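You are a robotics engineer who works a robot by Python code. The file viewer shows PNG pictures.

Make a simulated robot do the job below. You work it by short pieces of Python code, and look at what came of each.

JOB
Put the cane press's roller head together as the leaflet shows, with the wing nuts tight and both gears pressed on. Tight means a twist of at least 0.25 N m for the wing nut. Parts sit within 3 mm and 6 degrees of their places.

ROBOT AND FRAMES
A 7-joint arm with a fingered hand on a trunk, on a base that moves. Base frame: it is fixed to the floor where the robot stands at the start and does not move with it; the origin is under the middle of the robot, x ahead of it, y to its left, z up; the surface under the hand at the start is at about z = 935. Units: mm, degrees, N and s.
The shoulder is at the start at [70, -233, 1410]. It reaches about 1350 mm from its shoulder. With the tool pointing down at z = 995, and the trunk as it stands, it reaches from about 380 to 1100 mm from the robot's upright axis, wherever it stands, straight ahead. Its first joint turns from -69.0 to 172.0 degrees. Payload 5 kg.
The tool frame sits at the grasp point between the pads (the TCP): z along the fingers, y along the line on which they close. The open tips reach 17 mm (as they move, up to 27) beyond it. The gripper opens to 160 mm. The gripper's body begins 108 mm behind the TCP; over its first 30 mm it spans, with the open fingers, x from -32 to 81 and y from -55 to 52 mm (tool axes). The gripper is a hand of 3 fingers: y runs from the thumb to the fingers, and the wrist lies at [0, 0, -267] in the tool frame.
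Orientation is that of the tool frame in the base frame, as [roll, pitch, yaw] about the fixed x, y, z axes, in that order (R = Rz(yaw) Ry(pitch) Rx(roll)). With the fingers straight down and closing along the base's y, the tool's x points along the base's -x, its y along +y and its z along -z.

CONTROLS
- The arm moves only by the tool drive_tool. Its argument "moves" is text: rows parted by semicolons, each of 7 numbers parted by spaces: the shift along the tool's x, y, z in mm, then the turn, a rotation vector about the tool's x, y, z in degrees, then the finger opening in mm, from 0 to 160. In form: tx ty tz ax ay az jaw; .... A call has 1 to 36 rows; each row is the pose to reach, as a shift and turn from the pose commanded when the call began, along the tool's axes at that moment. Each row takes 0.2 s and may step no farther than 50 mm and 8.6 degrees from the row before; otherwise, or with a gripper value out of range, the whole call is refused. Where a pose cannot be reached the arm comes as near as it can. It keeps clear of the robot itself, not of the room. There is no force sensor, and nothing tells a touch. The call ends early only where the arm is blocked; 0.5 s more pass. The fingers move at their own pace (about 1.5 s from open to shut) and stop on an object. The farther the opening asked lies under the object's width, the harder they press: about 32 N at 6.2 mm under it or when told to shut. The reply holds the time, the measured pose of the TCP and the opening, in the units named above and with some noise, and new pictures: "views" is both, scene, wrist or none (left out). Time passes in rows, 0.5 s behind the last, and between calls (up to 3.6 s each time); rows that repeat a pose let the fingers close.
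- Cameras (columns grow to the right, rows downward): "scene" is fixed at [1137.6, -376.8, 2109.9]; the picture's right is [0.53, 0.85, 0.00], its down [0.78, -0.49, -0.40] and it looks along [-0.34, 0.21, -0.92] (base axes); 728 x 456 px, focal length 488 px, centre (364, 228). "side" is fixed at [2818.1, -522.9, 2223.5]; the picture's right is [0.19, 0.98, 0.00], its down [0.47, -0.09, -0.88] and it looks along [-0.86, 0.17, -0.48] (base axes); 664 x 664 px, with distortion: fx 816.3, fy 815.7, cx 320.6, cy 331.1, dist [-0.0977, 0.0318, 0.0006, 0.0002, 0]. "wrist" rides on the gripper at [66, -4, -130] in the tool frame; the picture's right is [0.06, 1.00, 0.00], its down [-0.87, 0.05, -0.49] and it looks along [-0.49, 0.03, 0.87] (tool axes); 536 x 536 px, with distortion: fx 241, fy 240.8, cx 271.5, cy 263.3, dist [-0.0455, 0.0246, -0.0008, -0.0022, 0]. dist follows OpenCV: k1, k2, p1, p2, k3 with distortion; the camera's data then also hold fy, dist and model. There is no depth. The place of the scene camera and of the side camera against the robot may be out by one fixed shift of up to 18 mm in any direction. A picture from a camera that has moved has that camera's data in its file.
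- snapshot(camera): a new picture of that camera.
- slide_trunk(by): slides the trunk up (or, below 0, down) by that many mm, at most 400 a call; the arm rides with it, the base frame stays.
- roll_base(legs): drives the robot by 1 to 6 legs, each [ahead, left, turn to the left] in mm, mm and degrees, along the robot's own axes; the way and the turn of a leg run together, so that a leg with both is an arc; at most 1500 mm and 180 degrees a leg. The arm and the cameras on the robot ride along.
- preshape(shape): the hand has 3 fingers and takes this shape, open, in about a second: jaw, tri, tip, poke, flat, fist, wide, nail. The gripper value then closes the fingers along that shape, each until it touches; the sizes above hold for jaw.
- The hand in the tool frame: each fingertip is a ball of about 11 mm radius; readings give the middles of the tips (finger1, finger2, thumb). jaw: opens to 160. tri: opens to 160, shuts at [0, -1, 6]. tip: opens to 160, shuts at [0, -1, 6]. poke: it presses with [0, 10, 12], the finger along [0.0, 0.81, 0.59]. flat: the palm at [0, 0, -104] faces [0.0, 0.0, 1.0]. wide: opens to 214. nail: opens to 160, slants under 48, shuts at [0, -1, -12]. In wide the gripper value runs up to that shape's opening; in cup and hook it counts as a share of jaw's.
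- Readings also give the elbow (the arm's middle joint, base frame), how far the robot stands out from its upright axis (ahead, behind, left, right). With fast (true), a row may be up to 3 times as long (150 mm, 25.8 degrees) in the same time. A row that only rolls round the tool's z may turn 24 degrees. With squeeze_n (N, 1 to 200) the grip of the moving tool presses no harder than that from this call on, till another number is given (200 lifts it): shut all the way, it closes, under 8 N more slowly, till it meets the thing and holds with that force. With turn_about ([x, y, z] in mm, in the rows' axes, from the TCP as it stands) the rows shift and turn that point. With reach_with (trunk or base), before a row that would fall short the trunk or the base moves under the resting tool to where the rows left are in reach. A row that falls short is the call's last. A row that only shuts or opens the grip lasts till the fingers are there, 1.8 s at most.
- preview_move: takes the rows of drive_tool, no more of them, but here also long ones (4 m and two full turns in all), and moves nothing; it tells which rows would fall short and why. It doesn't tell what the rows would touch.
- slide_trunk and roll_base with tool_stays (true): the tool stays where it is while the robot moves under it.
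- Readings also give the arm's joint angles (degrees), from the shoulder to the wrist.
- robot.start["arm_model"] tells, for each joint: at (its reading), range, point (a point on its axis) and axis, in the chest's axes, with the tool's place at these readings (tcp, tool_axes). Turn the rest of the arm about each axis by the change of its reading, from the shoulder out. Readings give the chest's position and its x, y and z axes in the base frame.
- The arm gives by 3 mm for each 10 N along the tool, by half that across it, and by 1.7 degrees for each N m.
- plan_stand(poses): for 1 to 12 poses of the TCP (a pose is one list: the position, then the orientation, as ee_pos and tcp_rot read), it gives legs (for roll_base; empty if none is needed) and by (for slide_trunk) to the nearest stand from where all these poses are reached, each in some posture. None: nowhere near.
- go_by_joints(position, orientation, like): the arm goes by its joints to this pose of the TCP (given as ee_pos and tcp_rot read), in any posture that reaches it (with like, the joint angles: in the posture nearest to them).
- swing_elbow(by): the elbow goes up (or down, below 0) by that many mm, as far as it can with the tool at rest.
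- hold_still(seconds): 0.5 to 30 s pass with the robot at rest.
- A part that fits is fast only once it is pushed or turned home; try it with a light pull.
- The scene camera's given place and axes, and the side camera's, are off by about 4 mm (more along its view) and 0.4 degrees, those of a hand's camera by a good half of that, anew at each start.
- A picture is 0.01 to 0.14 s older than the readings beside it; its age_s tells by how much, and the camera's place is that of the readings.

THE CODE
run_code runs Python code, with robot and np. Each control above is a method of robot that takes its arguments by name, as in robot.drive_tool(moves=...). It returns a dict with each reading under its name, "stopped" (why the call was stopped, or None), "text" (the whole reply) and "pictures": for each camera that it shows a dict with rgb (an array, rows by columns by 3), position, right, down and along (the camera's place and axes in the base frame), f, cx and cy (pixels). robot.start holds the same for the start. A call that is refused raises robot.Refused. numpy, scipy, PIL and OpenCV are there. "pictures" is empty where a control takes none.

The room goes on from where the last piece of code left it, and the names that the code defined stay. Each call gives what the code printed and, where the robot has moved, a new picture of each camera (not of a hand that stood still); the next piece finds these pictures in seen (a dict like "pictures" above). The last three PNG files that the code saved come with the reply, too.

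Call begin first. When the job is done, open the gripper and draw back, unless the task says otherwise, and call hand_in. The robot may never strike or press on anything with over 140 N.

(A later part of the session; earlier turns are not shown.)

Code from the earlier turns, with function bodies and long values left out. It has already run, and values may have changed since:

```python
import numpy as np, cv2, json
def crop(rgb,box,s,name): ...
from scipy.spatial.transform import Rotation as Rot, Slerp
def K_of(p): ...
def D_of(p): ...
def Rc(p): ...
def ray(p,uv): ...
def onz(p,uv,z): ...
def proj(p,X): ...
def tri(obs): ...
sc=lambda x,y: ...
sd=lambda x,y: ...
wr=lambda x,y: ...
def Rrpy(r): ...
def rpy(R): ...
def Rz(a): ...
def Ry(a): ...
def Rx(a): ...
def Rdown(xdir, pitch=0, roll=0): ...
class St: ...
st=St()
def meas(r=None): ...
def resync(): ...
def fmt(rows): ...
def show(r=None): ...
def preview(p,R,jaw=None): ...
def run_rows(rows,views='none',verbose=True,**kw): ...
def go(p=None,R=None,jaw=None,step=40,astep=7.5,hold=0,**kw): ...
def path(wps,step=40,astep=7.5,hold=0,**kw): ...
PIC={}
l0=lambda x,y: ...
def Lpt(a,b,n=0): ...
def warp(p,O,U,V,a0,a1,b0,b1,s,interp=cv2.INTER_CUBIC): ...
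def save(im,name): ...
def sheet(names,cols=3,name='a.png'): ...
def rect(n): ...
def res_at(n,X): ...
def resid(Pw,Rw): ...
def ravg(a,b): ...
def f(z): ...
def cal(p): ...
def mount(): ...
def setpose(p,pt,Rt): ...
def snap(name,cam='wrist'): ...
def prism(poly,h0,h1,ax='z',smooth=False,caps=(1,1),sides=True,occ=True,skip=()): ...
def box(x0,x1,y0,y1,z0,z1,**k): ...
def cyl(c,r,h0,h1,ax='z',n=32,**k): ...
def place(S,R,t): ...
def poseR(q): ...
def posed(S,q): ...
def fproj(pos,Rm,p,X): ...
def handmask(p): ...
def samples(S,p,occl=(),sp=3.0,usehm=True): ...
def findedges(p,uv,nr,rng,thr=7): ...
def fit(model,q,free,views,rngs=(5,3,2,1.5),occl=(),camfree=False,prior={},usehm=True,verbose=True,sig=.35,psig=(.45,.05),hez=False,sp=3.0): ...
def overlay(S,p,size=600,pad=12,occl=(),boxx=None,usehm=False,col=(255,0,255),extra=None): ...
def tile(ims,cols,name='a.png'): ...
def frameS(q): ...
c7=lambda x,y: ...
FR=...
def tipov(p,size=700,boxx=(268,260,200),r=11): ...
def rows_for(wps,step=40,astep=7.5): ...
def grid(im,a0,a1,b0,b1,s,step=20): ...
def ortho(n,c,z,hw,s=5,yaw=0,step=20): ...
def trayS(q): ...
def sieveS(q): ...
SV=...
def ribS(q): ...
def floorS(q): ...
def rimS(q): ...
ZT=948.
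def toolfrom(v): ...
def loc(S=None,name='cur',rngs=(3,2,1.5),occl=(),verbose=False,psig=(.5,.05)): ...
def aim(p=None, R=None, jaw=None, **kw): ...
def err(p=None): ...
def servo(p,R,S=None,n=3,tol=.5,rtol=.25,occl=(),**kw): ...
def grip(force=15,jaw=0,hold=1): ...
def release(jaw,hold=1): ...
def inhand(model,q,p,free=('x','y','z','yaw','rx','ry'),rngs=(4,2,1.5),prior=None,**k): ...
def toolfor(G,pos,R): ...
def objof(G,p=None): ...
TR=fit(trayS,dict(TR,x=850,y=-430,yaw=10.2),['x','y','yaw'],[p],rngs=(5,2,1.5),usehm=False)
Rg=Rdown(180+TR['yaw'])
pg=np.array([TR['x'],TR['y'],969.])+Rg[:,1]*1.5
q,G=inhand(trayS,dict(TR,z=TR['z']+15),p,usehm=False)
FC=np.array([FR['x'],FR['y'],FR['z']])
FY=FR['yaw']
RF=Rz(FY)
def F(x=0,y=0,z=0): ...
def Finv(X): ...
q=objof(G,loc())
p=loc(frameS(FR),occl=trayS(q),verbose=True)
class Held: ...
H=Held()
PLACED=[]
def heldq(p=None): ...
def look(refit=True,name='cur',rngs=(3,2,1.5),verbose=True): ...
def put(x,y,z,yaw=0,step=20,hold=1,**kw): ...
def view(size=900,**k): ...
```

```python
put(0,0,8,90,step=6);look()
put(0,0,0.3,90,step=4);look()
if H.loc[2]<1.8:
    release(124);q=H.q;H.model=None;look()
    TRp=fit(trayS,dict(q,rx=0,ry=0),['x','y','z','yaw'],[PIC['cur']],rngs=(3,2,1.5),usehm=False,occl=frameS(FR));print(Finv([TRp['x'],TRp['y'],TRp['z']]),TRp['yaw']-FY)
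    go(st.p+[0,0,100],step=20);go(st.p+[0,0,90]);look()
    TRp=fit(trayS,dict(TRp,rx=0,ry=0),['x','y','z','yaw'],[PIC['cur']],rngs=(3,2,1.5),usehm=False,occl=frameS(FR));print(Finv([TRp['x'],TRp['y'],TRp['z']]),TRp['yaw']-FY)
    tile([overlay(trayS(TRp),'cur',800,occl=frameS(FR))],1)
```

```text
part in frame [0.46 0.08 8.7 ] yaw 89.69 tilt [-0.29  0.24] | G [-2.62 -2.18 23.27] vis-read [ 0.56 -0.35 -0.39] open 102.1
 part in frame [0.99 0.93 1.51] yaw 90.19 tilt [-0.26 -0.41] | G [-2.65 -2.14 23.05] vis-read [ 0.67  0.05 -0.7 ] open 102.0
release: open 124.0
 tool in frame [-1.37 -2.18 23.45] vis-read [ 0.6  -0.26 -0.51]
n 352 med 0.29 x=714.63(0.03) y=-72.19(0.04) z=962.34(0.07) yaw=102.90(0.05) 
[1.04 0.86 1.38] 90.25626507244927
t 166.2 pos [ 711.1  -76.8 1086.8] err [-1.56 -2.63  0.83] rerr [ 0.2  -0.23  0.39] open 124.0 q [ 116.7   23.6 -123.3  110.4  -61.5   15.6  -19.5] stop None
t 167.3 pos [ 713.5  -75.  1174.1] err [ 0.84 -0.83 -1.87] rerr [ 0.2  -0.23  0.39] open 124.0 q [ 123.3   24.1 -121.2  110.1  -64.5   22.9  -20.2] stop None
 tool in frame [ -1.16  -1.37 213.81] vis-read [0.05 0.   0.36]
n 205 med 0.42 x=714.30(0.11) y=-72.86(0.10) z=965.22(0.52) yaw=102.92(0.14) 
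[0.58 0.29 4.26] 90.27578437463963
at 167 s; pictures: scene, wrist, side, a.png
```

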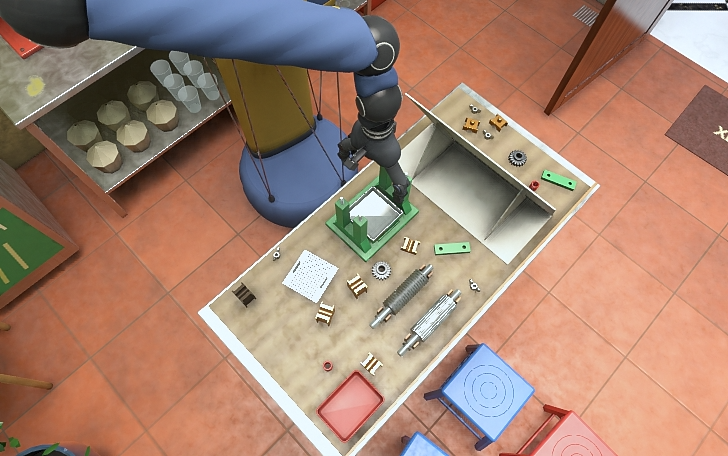

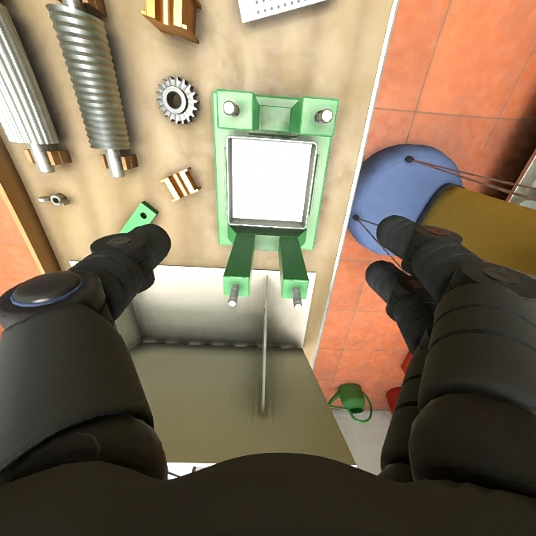

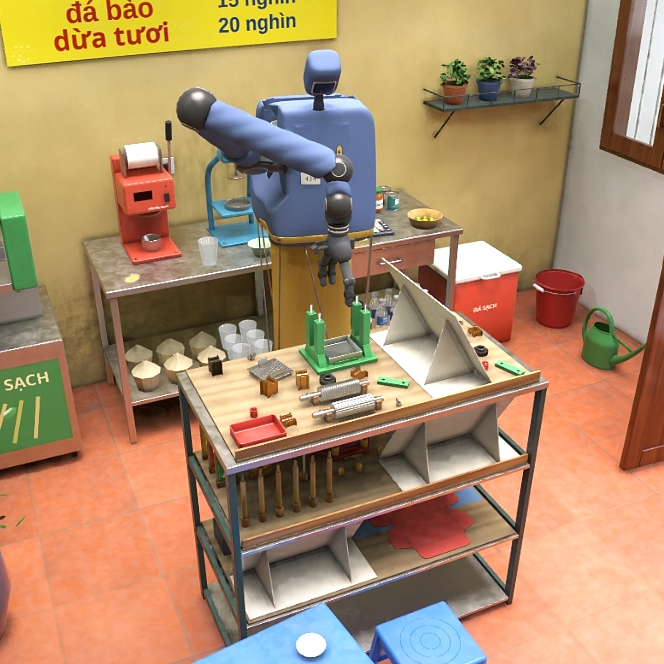

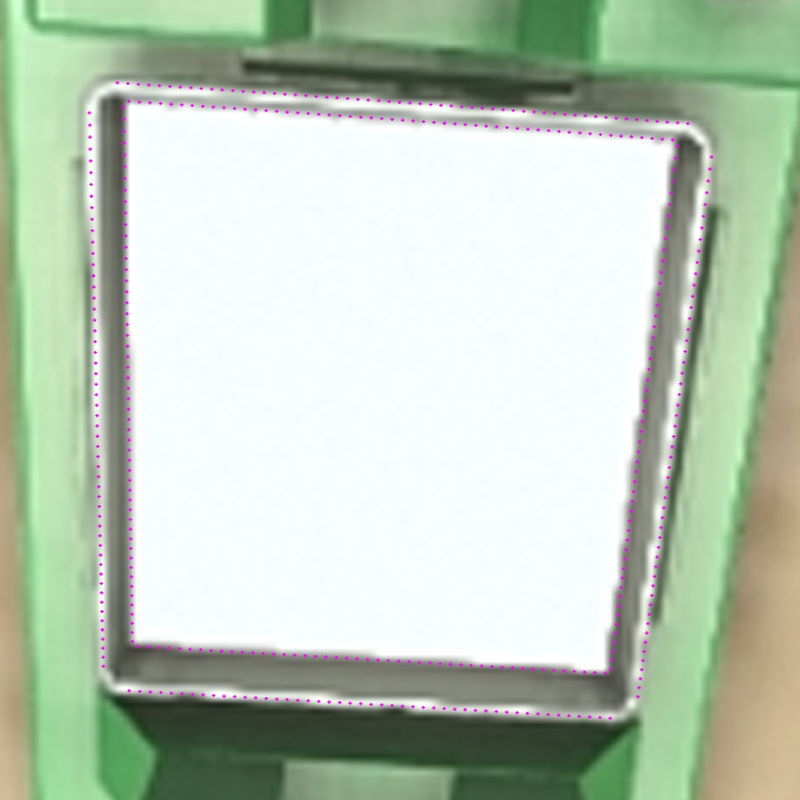

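```python
TRp.update(z=FC[2]+.5,x=F(.8,.6)[0],y=F(.8,.6)[1]);PLACED=[dict(s,E=[]) for s in trayS(TRp)]
Rg=Rdown(270+SV['yaw'])
path([[760,-290,1176],([SV['x'],SV['y'],1060],Rg)])
ims=[]
for sh in['tri','tip','nail']:
    r=robot.preshape(shape=sh);st.last=r;st.jaw=r['opening'];print(sh,r['opening'],r['fingertips'])
    for j in(90,30,0):
        r=go(jaw=j,hold=1,verbose=False,squeeze_n=10);print('  ',j,r['opening'],r['fingertips']);ims.append(np.asarray(snap('tmp')['rgb']))
tile(ims,3)
```

```text
t 169.7 pos [ 766.8 -293.2 1060.3] err [ 0.13 -3.2   0.3 ] rerr [ 0.   -0.22  0.28] open 124.3 q [ 114.6   41.  -126.5  104.4  -66.3   12.5  -57.7] stop None
tri 158.9 [[15.7, 90.9, 5.2], [-15.9, 91.4, 5.7], [-0.5, -92.4, 4.8]]
   90 90.4 [[15.0, 55.0, 7.2], [-14.5, 55.2, 5.7], [0.1, -57.1, 5.3]]
   30 29.2 [[15.4, 24.2, 7.4], [-15.4, 26.3, 5.7], [0.7, -27.2, 5.3]]
   0 0.0 [[15.8, 3.5, 5.1], [-15.4, 3.8, 5.1], [0.1, -7.5, 2.5]]
tip 159.7 [[14.9, 87.2, 7.8], [-14.7, 82.4, 9.1], [0.2, -87.3, 7.6]]
   90 90.2 [[15.1, 54.8, 6.7], [-14.5, 54.3, 6.3], [0.1, -56.8, 4.9]]
   30 29.2 [[15.1, 24.6, 6.7], [-14.6, 24.6, 5.7], [-0.3, -26.4, 4.9]]
   0 0.0 [[15.6, 5.9, 4.7], [-15.0, 6.6, 4.7], [-0.3, -5.9, 2.6]]
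nail 150.9 [[15.0, 82.1, 10.5], [-15.0, 80.3, 9.9], [-0.8, -86.9, 6.6]]
   90 90.2 [[14.9, 54.9, 5.3], [-15.4, 54.6, 5.7], [-0.1, -57.3, 4.9]]
   30 31.0 [[15.2, 25.5, -11.4], [-14.7, 26.1, -12.0], [0.1, -27.3, -11.9]]
   0 0.2 [[15.2, 3.3, -12.9], [-14.5, 3.9, -12.8], [0.4, -7.9, -15.1]]
at 190 s; pictures: scene, wrist, side, a.png
```

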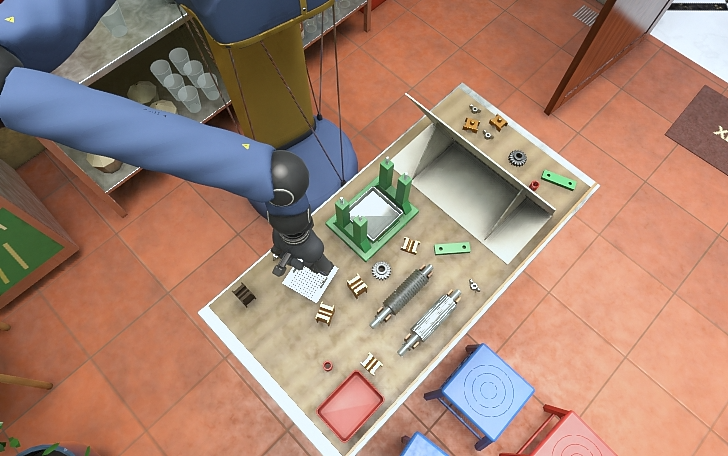

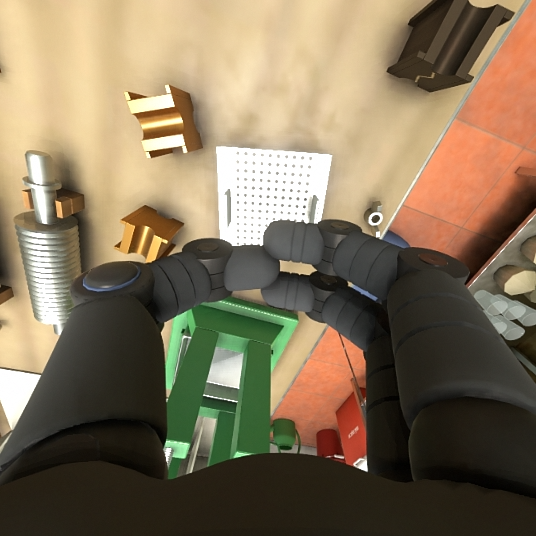

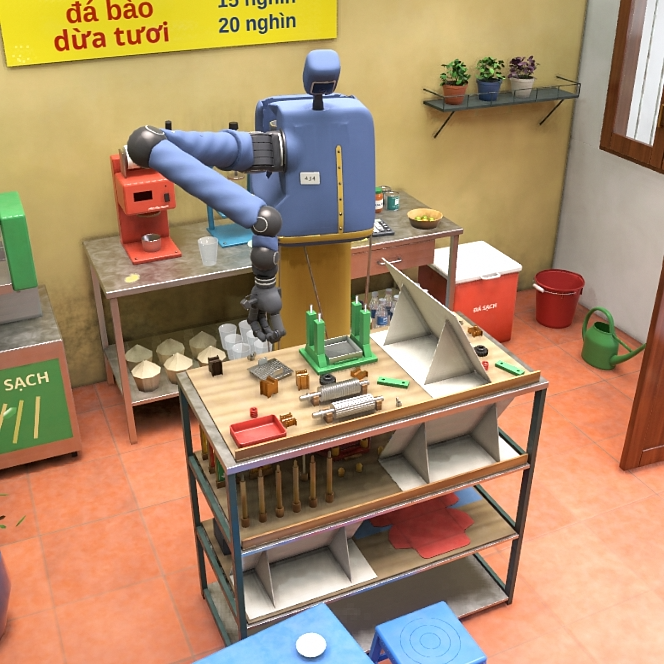

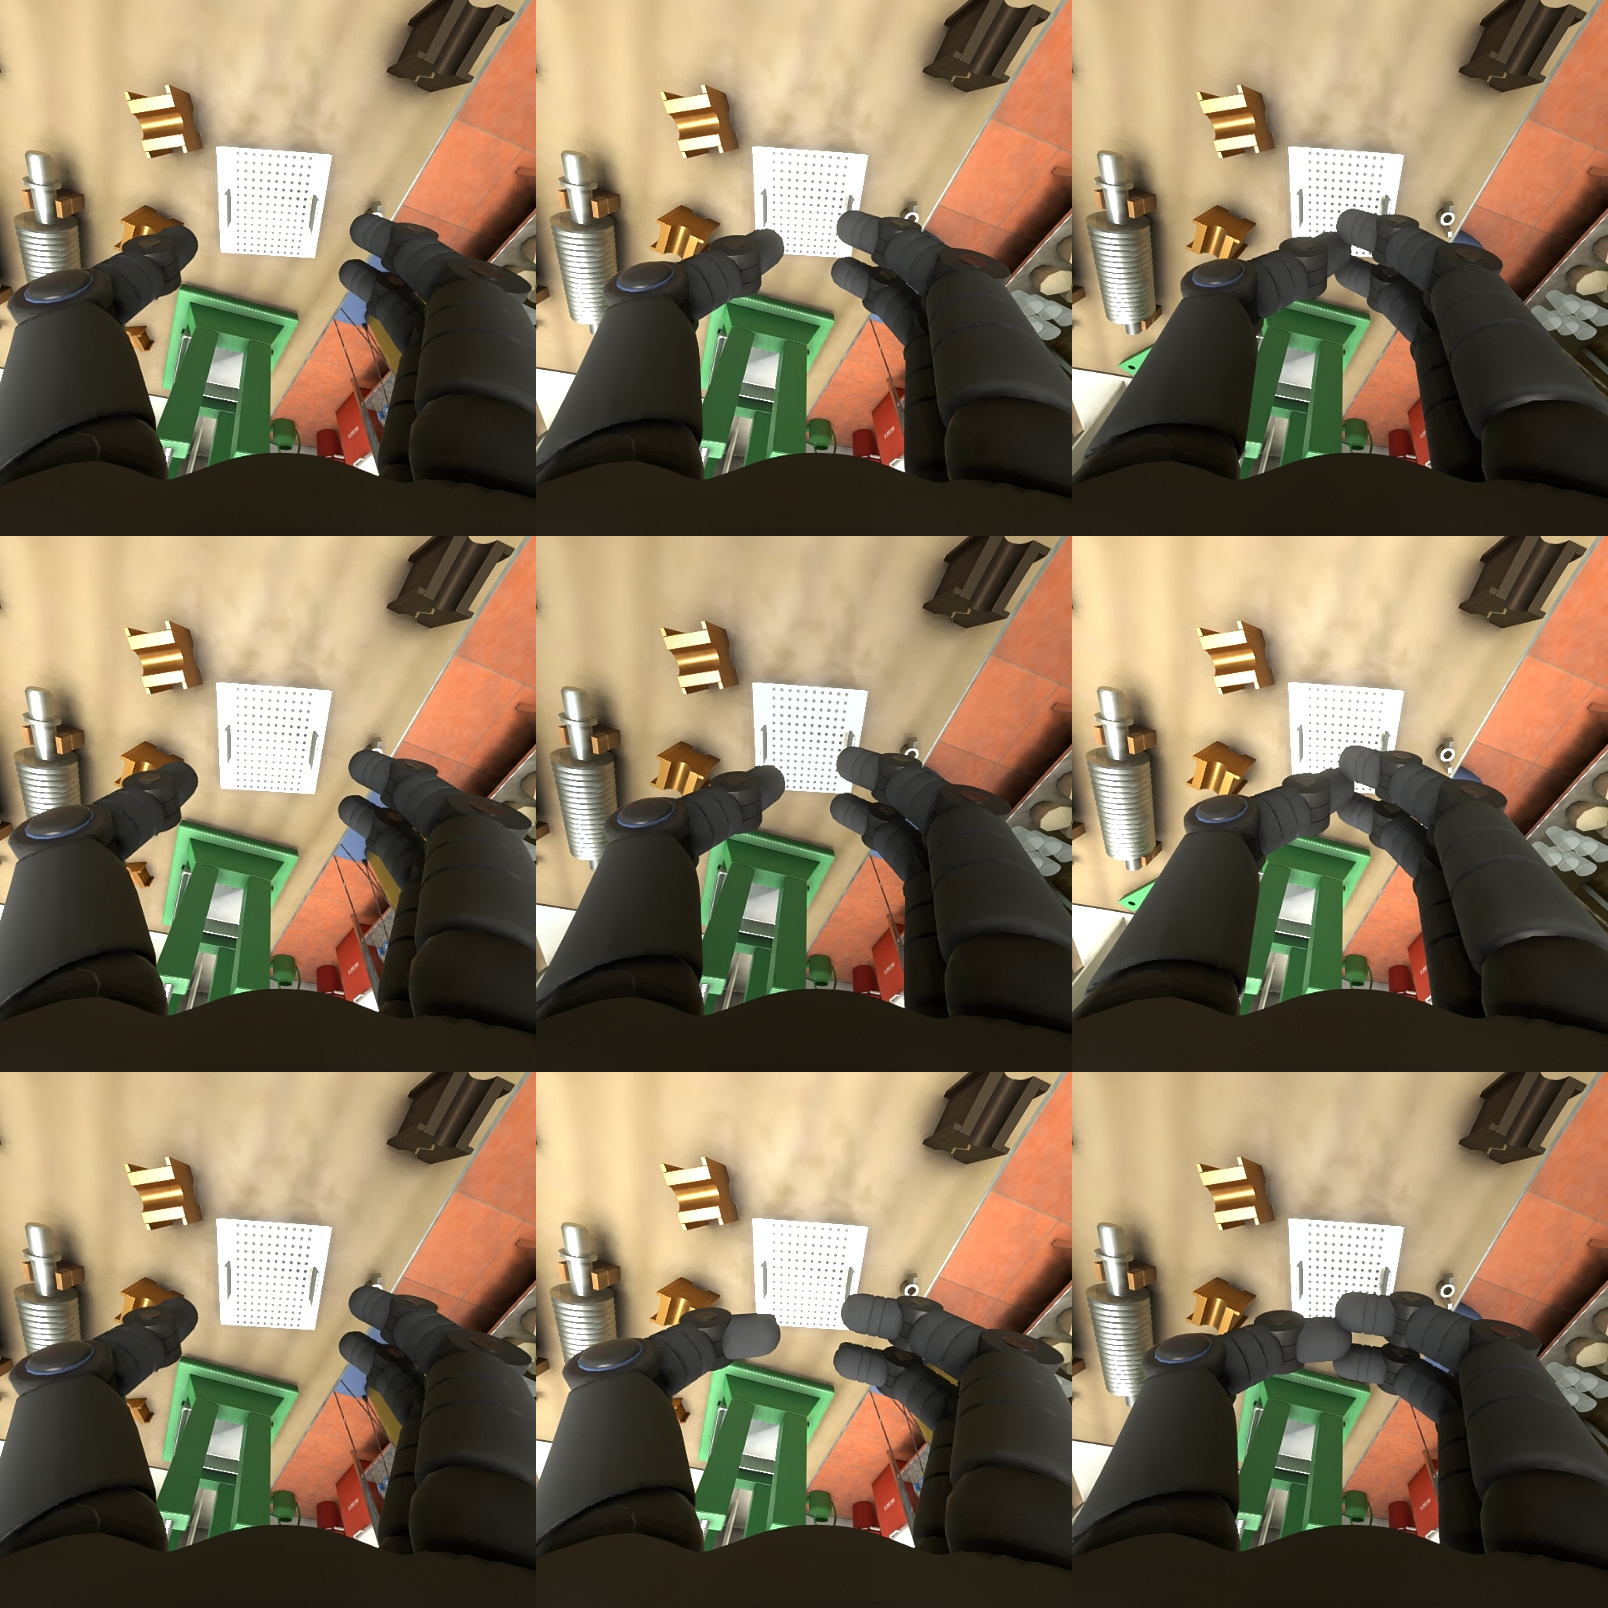

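```python
def shape(sh):
    r=robot.preshape(shape=sh);st.last=r;st.jaw=min(160,max(r['opening'],0));return r
shape('jaw');go(jaw=100,squeeze_n=30,verbose=False)
pg=np.array([SV['x'],SV['y'],982.5])+Rg[:,1]*1.5
aim(pg+[0,0,25],Rg,hold=1);p=loc()
q=fit(sieveS,SV,['x','y','yaw'],[p],rngs=(4,2,1.5))
tile([overlay(sieveS(q),'cur',700)],1)
```

```text
t 194.3 pos [ 765.8 -293.1 1006.9] err [ 0.76 -3.08 -1.81] rerr [ 0.02 -0.19  0.05] open 100.1 q [ 110.2   40.4 -126.9  103.3  -64.1    9.3  -57.3] stop None
n 269 med 0.38 x=766.59(0.05) y=-289.07(0.05) yaw=27.52(0.08)
at 194 s; pictures: scene, wrist, side, a.png
```

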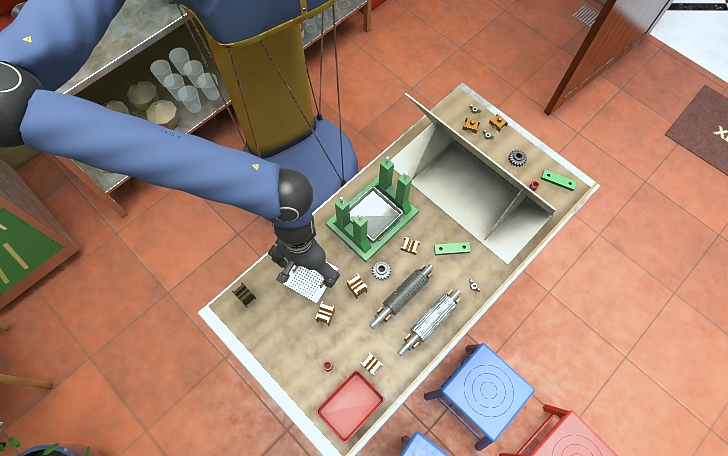

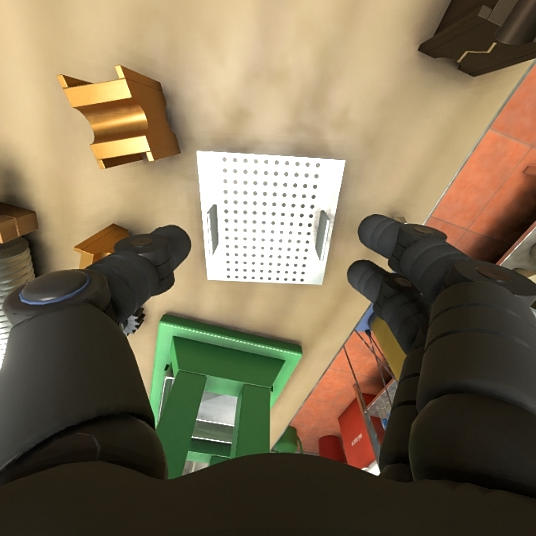

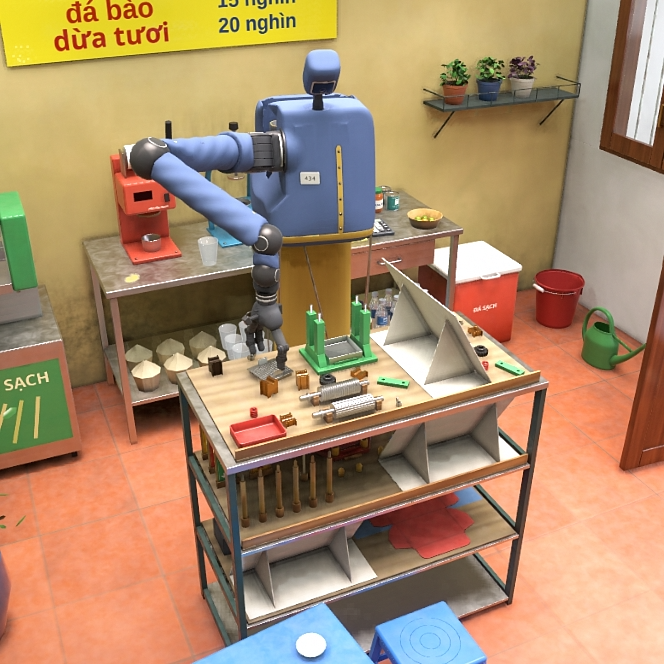

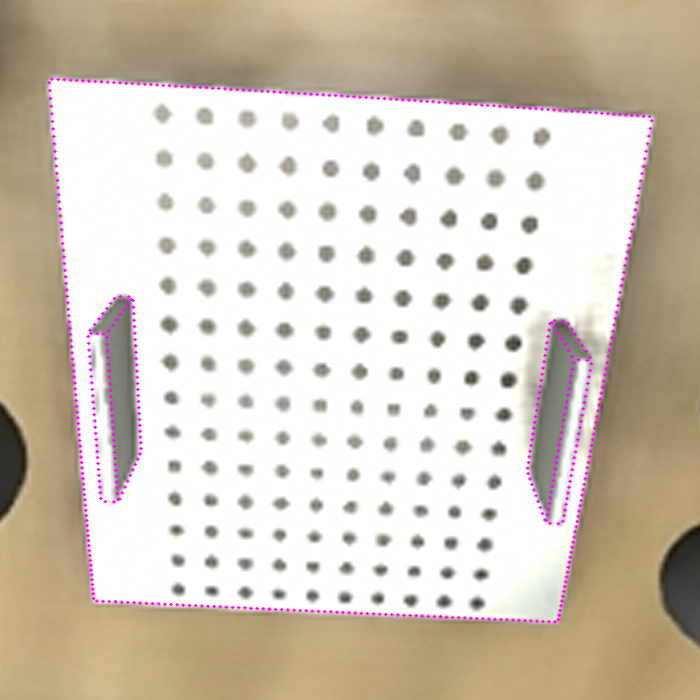

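```python
servo(pg+[0,0,-.5],Rg,sieveS(SV),n=3,step=10,tol=.6,rtol=.5)
grip(10)
go(st.p+[0,0,15],step=6);p=loc(None)
q,G=inhand(sieveS,dict(SV,z=SV['z']+15),p);print(G[0])
H.model=sieveS;H.dims=SV;H.G=G;H.usehm=True
tile([overlay(sieveS(q),'cur',700)],1)
```

```text
err [ 0.36 -0.03  0.53  0.3  -0.    0.37]
grip: open 77.2 tips [ 14.9  47.8   6.1 -15.5  46.9   5.8  -0.1 -52.1   4.8] pos err [ 0.58 -1.52 -1.89]
t 198.2 pos [ 767.2 -289.3  997.2] err [ 1.48 -1.12 -1.39] rerr [ 0.37 -0.3   0.48] open 77.2 q [ 108.3   40.9 -125.   102.8  -64.7    8.2  -58.3] stop None
n 228 med 0.34 x=768.38(0.06) y=-288.67(0.06) z=973.82(0.15) yaw=27.59(0.08) rx=-0.04(0.16) ry=-0.29(0.23) 
[ 0.27 -1.87 23.15]
at 198 s; pictures: scene, wrist, side, a.png
```

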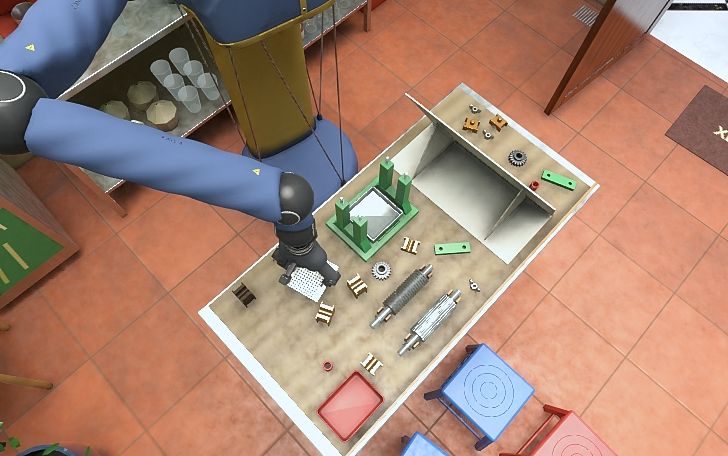

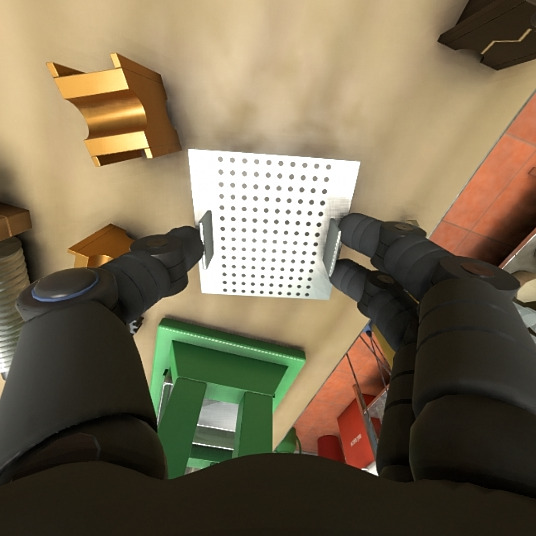

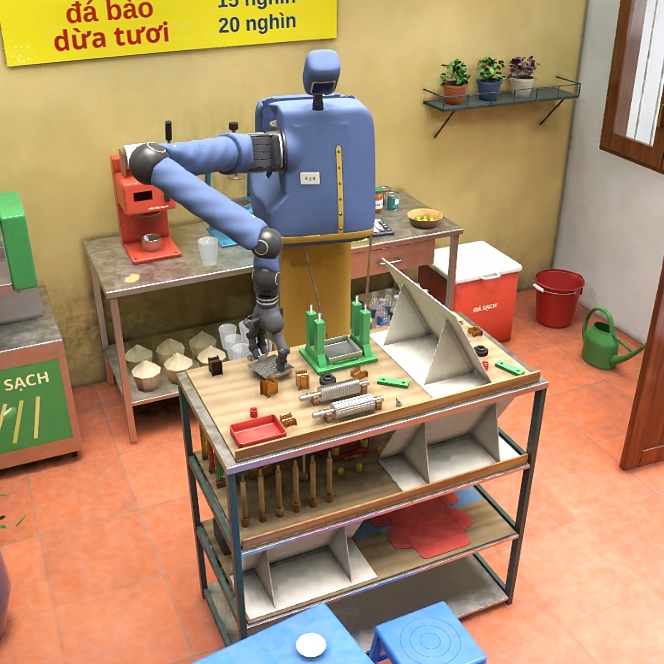

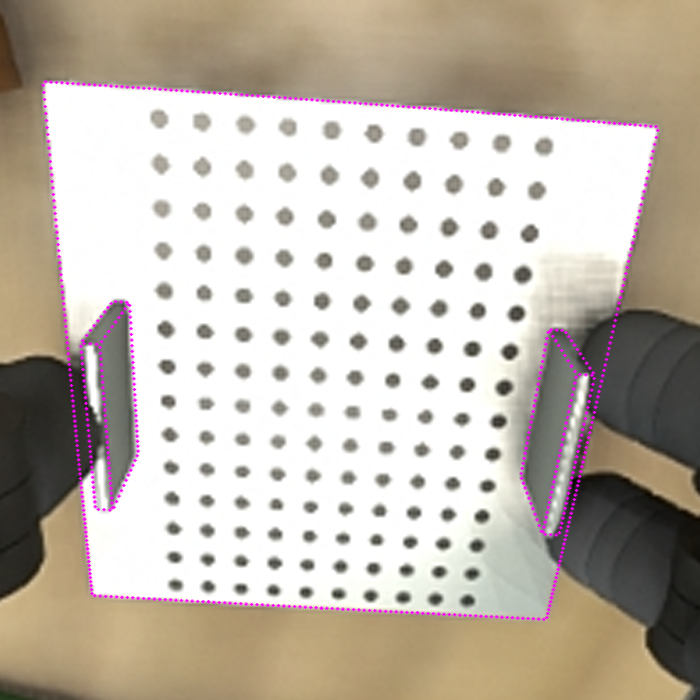

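```python
go(st.p+[0,0,195],step=30,verbose=False)
put(.8,.6,210,.25,step=30);look()
for z in(185,120,60,40):
    put(.8,.6,z,.25);look()
put(.8,.6,38,.25);look()
tile([view(boxx=(268,230,130))],1)
```

```text
part in frame [ -0.74   0.03 210.37] yaw 0.17 tilt [0.35 0.4 ] | G [ 0.18 -1.92 23.22] vis-read [-0.27 -0.36  0.03] open 77.1
 part in frame [ -0.33   1.52 184.72] yaw 0.05 tilt [-0.33  0.31] | G [ 0.29 -1.7  22.69] vis-read [ 0.31 -0.19 -0.62] open 77.1
 part in frame [  0.69   0.17 120.26] yaw 0.07 tilt [ 0.16 -0.56] | G [ 0.2  -1.96 23.3 ] vis-read [0.55 0.47 0.1 ] open 77.1
 part in frame [ 1.94  2.97 57.27] yaw 0.73 tilt [-0.2   0.33] | G [ 0.25 -1.97 23.38] vis-read [ 0.72 -0.19 -0.78] open 77.1
 part in frame [ 0.81 -1.2  41.66] yaw 0.26 tilt [ 0.32 -0.31] | G [ 0.32 -1.97 23.33] vis-read [ 0.4  -0.53 -0.79] open 77.1
 part in frame [ 1.2   0.49 38.18] yaw 0.25 tilt [ 0.13 -0.25] | G [ 0.29 -1.96 23.34] vis-read [-0.12 -0.07 -0.02] open 77.1
at 208 s; pictures: scene, wrist, side, a.png
```

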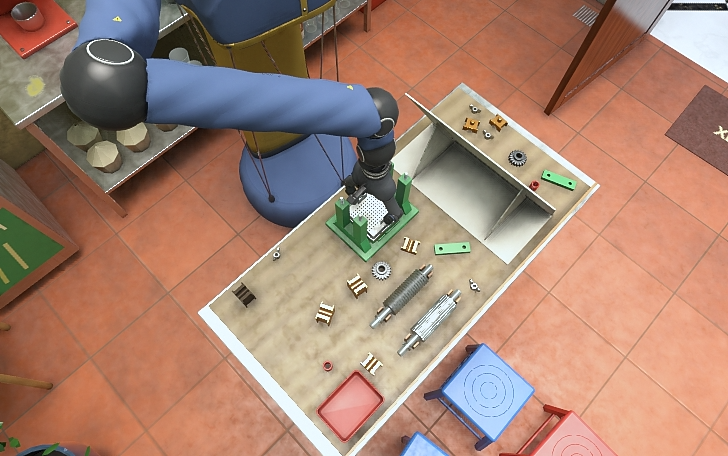

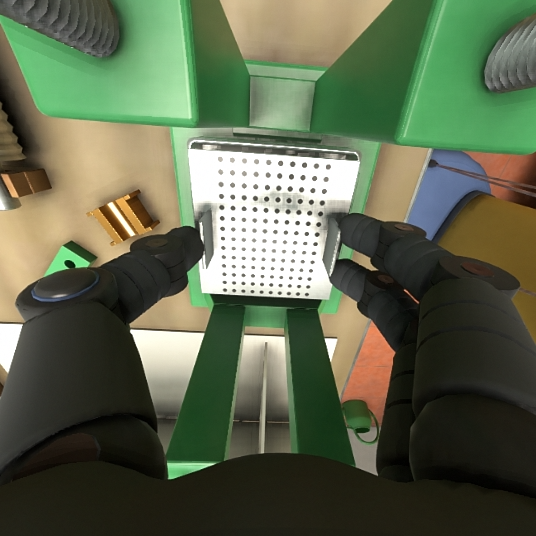

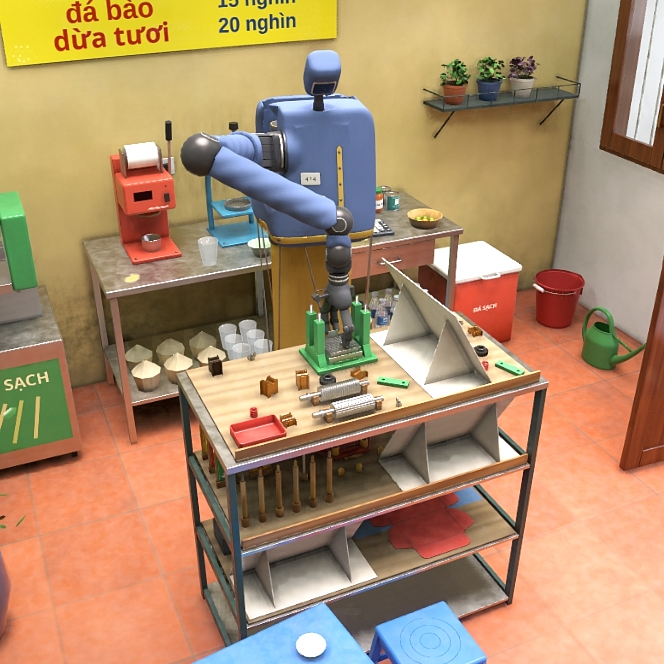

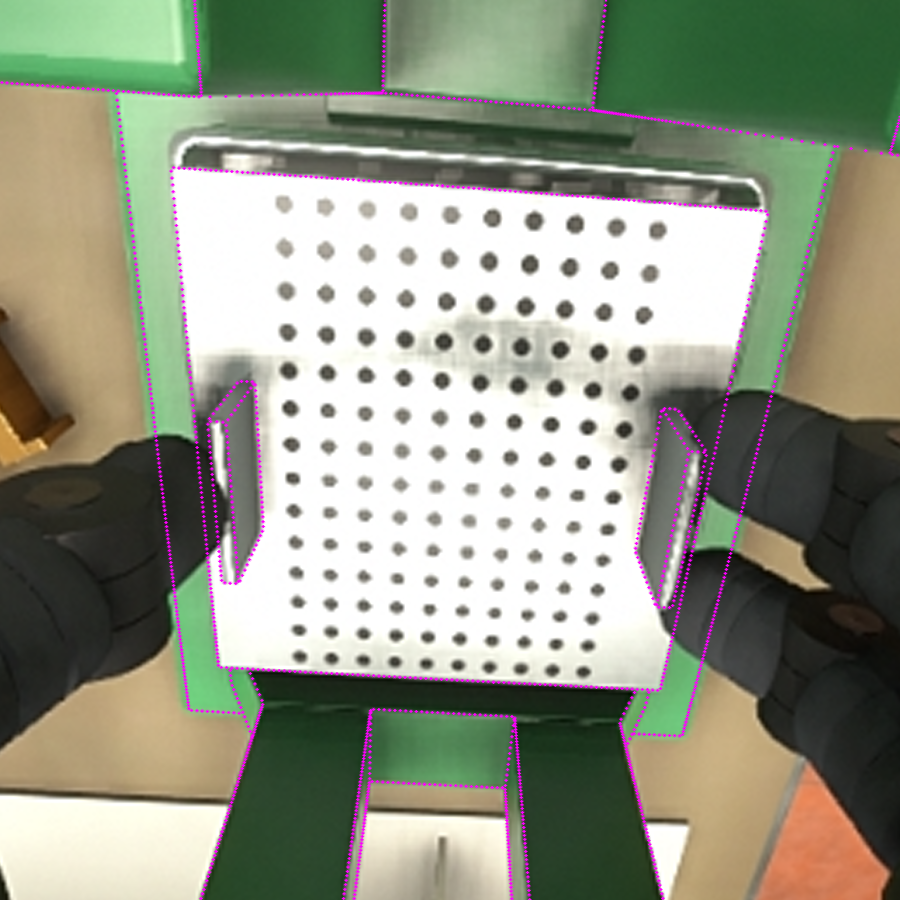

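```python
for z in(33,29,25,22,19,16.5):
    put(.8,.6,z,.25,step=3);look()
    if H.loc[2]-z>1.8 or np.abs(H.tilt).max()>1.5: print('held up?');break
tile([view(boxx=(268,230,130))],1)
```

```text
part in frame [ 0.04  0.2  34.1 ] yaw 0.24 tilt [-0.27  0.13] | G [ 0.31 -1.91 23.36] vis-read [ 0.47 -0.4  -0.5 ] open 77.1
 part in frame [ 1.02  0.01 30.43] yaw 0.42 tilt [ 0.32 -1.44] | G [ 0.28 -1.94 22.18] vis-read [-0.22  0.51  0.37] open 77.1
 part in frame [ 0.6   0.12 23.6 ] yaw -0.29 tilt [-0.01  1.5 ] | G [ 0.34 -1.96 23.27] vis-read [-0.12 -0.62 -1.  ] open 77.1
held up?
at 210 s; pictures: scene, wrist, side, a.png
```

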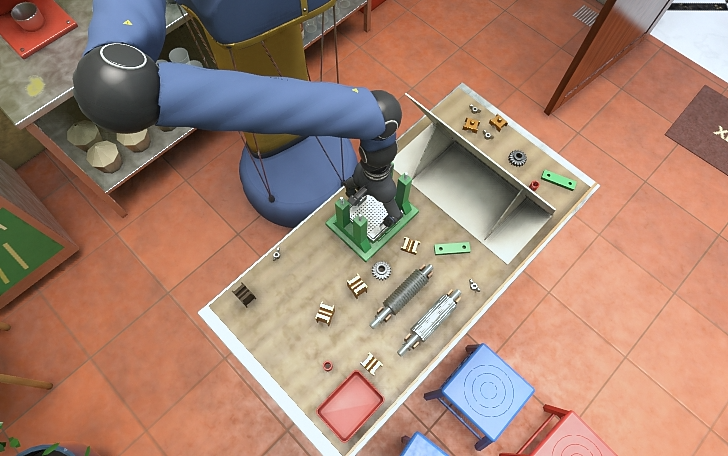

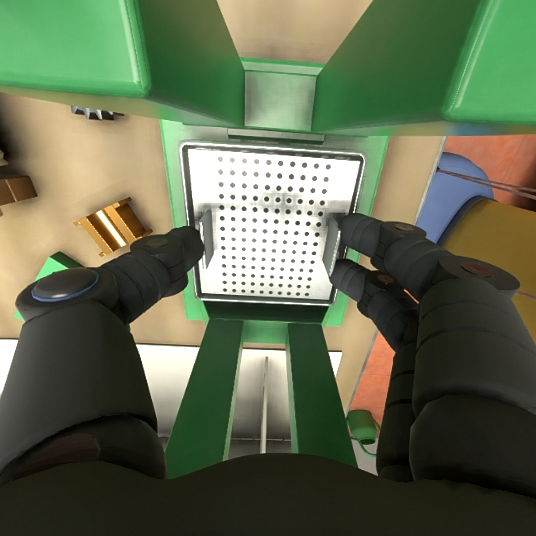

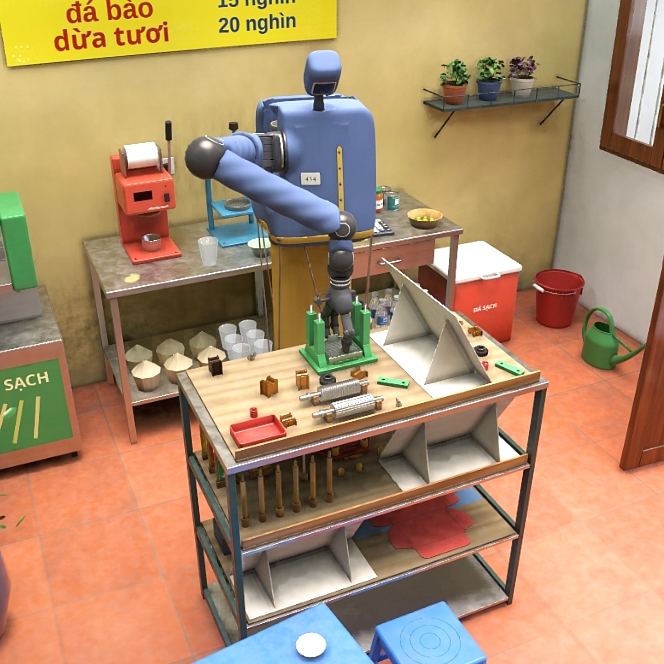

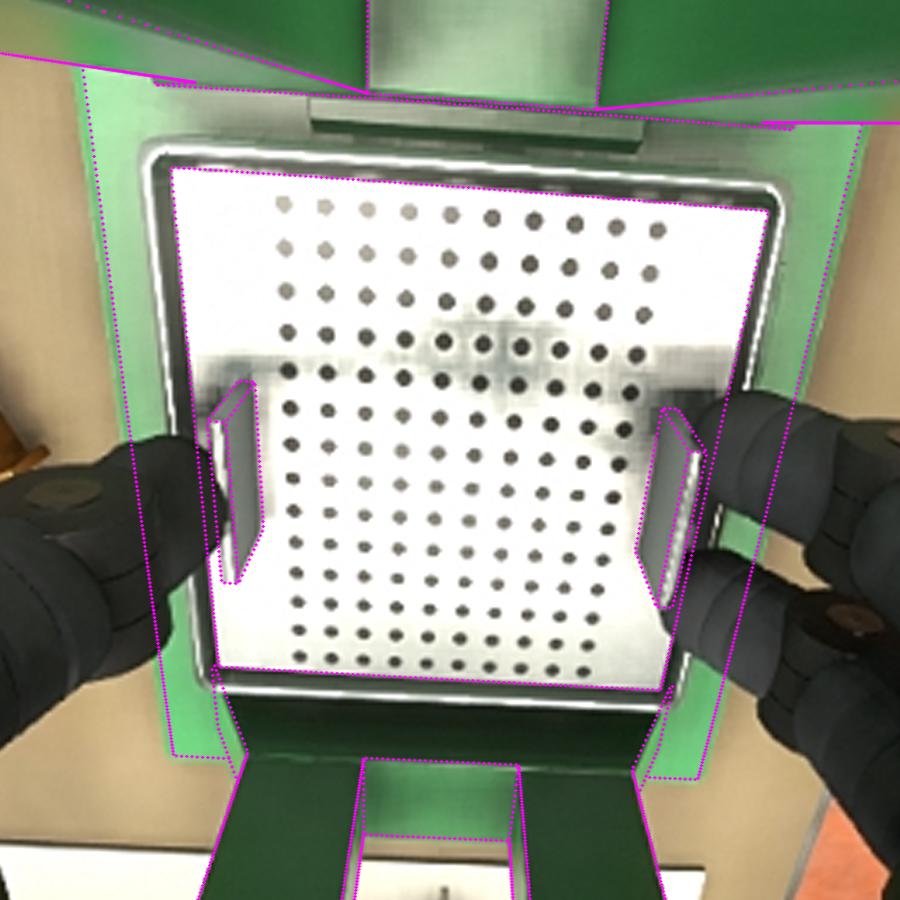

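```python
def setoff(p,gain=.5):
    pt,Rt=p['tool'];st.off=pt-st.p;d=Rot.from_matrix(Rt@st.R.T@st.roff.T).as_rotvec();st.roff=Rot.from_rotvec(d*gain).as_matrix()@st.roff
def look(refit=False,name='cur',rngs=(3,2,1.5),verbose=True):
    p=snap(name);rd=p['tool'][0].copy()
    oc=(H.model(heldq(p)) if H.model else [])+PLACED
    fit(lambda q:frameS(FR),{},[],[p],rngs=rngs,camfree=True,occl=oc,verbose=False,psig=(.6,.05),sp=4);setpose(p,*toolfrom(fit.views[0]))
    PIC['cur']=p;pt,Rt=p['tool'];setoff(p)
    if not H.model: 
        if verbose: print(' tool in frame',Finv(pt),'vis-read',pt-rd,'off',st.off@RF)
        return p
    if refit: _,H.G=inhand(H.model,heldq(p),p,H.free,rngs,prior=H.prior,usehm=H.usehm,verbose=False,occl=frameS(FR)+PLACED)
    q=heldq(p);H.q=q;H.loc=Finv([q['x'],q['y'],q['z']])
    Rl=RF.T@poseR(q);H.tilt=np.degrees(np.arcsin(np.clip(Rl[:2,2],-1,1)))
    if verbose: print(' part',H.loc,'yaw %.2f'%((q['yaw']-FY+180)%360-180),'tilt',H.tilt,'| G',H.G[0] if refit else '','off',st.off@RF,'open',st.last['opening'])
    return p
for z in(23,20,17.5,15.5):
    put(.8,.6,z,.25,step=3);look()
    if H.loc[2]-z>1.8: print('held up?');break
tile([view(boxx=(268,230,130))],1)
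```

```text
part [ 1.21  1.37 21.5 ] yaw 0.59 tilt [-0.31 -0.16] | G  off [-1.1  -1.61 -2.44] open 77.1
 part [ 0.71  0.29 20.43] yaw 0.14 tilt [0.09 0.19] | G  off [-1.15 -1.84 -2.01] open 77.1
 part [ 1.74  0.59 18.15] yaw 0.06 tilt [0.03 0.15] | G  off [-0.2  -1.78 -1.36] open 77.2
 part [ 0.84  0.74 17.66] yaw 0.48 tilt [-0.11  0.02] | G  off [-0.21 -1.63  0.79] open 77.1
held up?
at 212 s; pictures: scene, wrist, side, a.png
```

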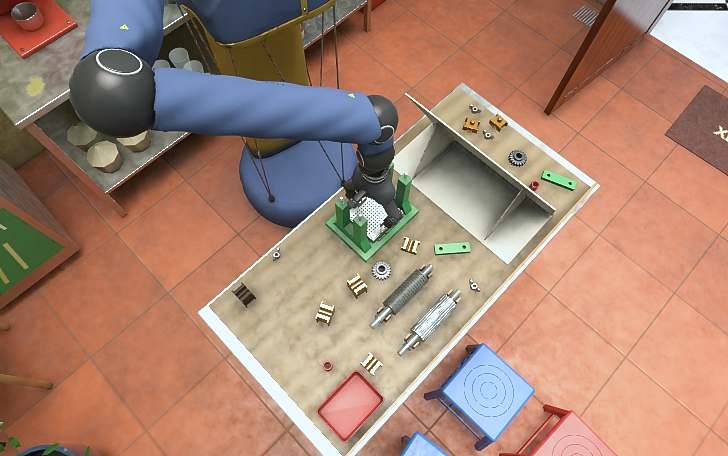

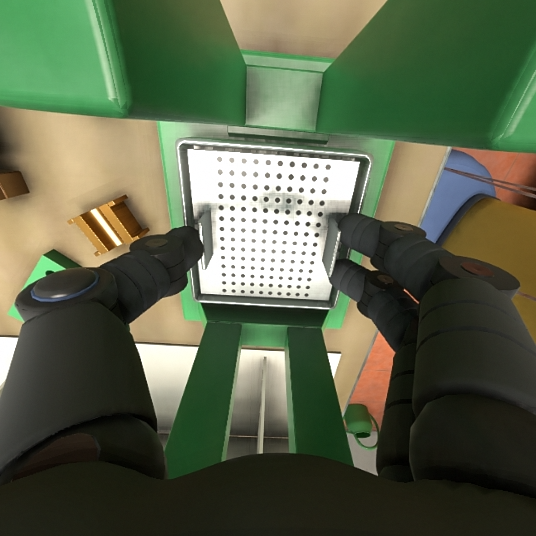

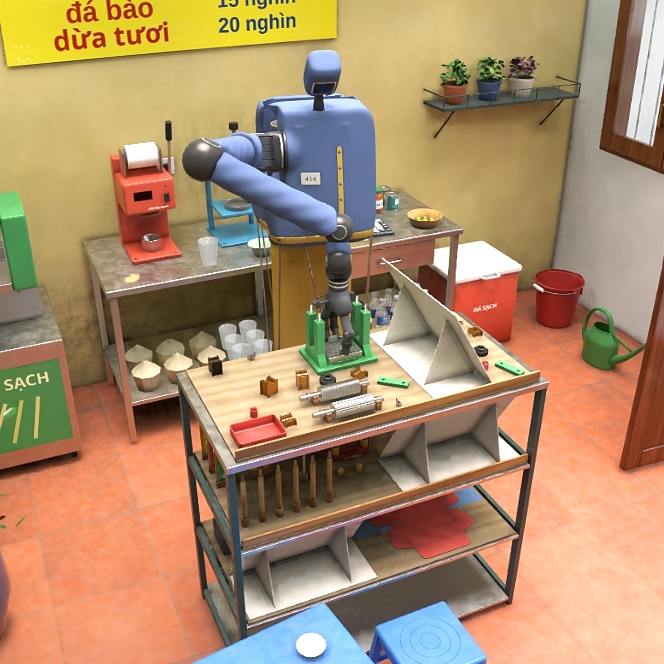

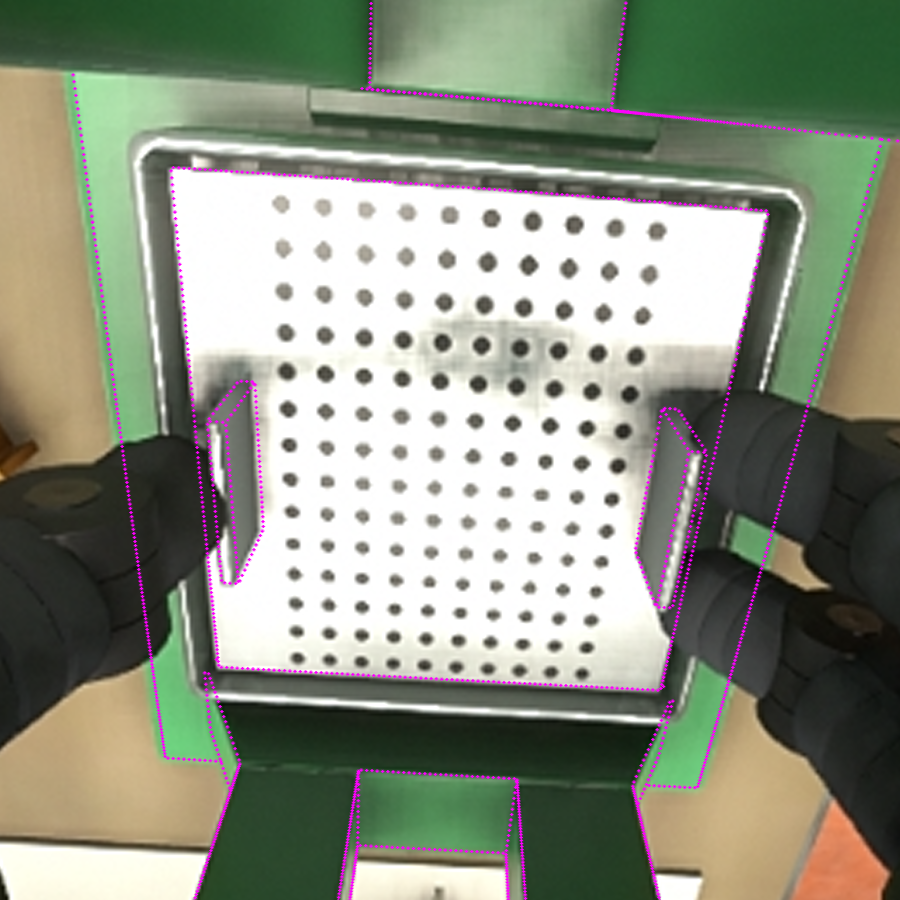

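```python
go(st.p+[0,0,2],verbose=False)
release(96);q=H.q;H.model=None;p=look()
SVp=fit(sieveS,dict(q,rx=0,ry=0),['x','y','z','yaw','rx','ry'],[p],rngs=(2,1.5),occl=frameS(FR));print(Finv([SVp['x'],SVp['y'],SVp['z']]),SVp['yaw']-FY)
a=overlay(sieveS(SVp),'cur',700,occl=frameS(FR),pad=25)
go(st.p+[0,0,100],step=20);go(st.p+[0,0,70]);look()
tile([a,overlay(sieveS(SVp),'cur',700,occl=frameS(FR),pad=25)],2)
```

```text
release: open 98.4
 tool in frame [-2.17  0.95 40.54] vis-read [ 0.24 -0.11  0.14] off [-1.19 -1.68 -1.59]
n 280 med 0.31 x=714.30(0.05) y=-72.22(0.05) z=979.32(0.12) yaw=13.06(0.07) rx=-0.07(0.14) ry=-0.23(0.17) 
[ 0.72  0.91 18.36] 0.41896282756356307
t 216.2 pos [ 712.3  -72.5 1101.6] err [ 0.04 -1.59 -1.49] rerr [-0.05 -0.    0.24] open 98.2 q [ 115.3   25.  -118.8  110.4  -65.8   15.2  -20.5] stop None
t 217.7 pos [ 713.2  -72.8 1174. ] err [ 0.94 -1.89  0.91] rerr [-0.05 -0.    0.24] open 98.2 q [ 120.2   25.5 -116.5  110.1  -68.9   20.9  -21.2] stop None
 tool in frame [ -1.48   0.65 212.56] vis-read [-0.05 -0.21  0.06] off [-0.5  -1.99  0.43]
at 218 s; pictures: scene, wrist, side, a.png
```

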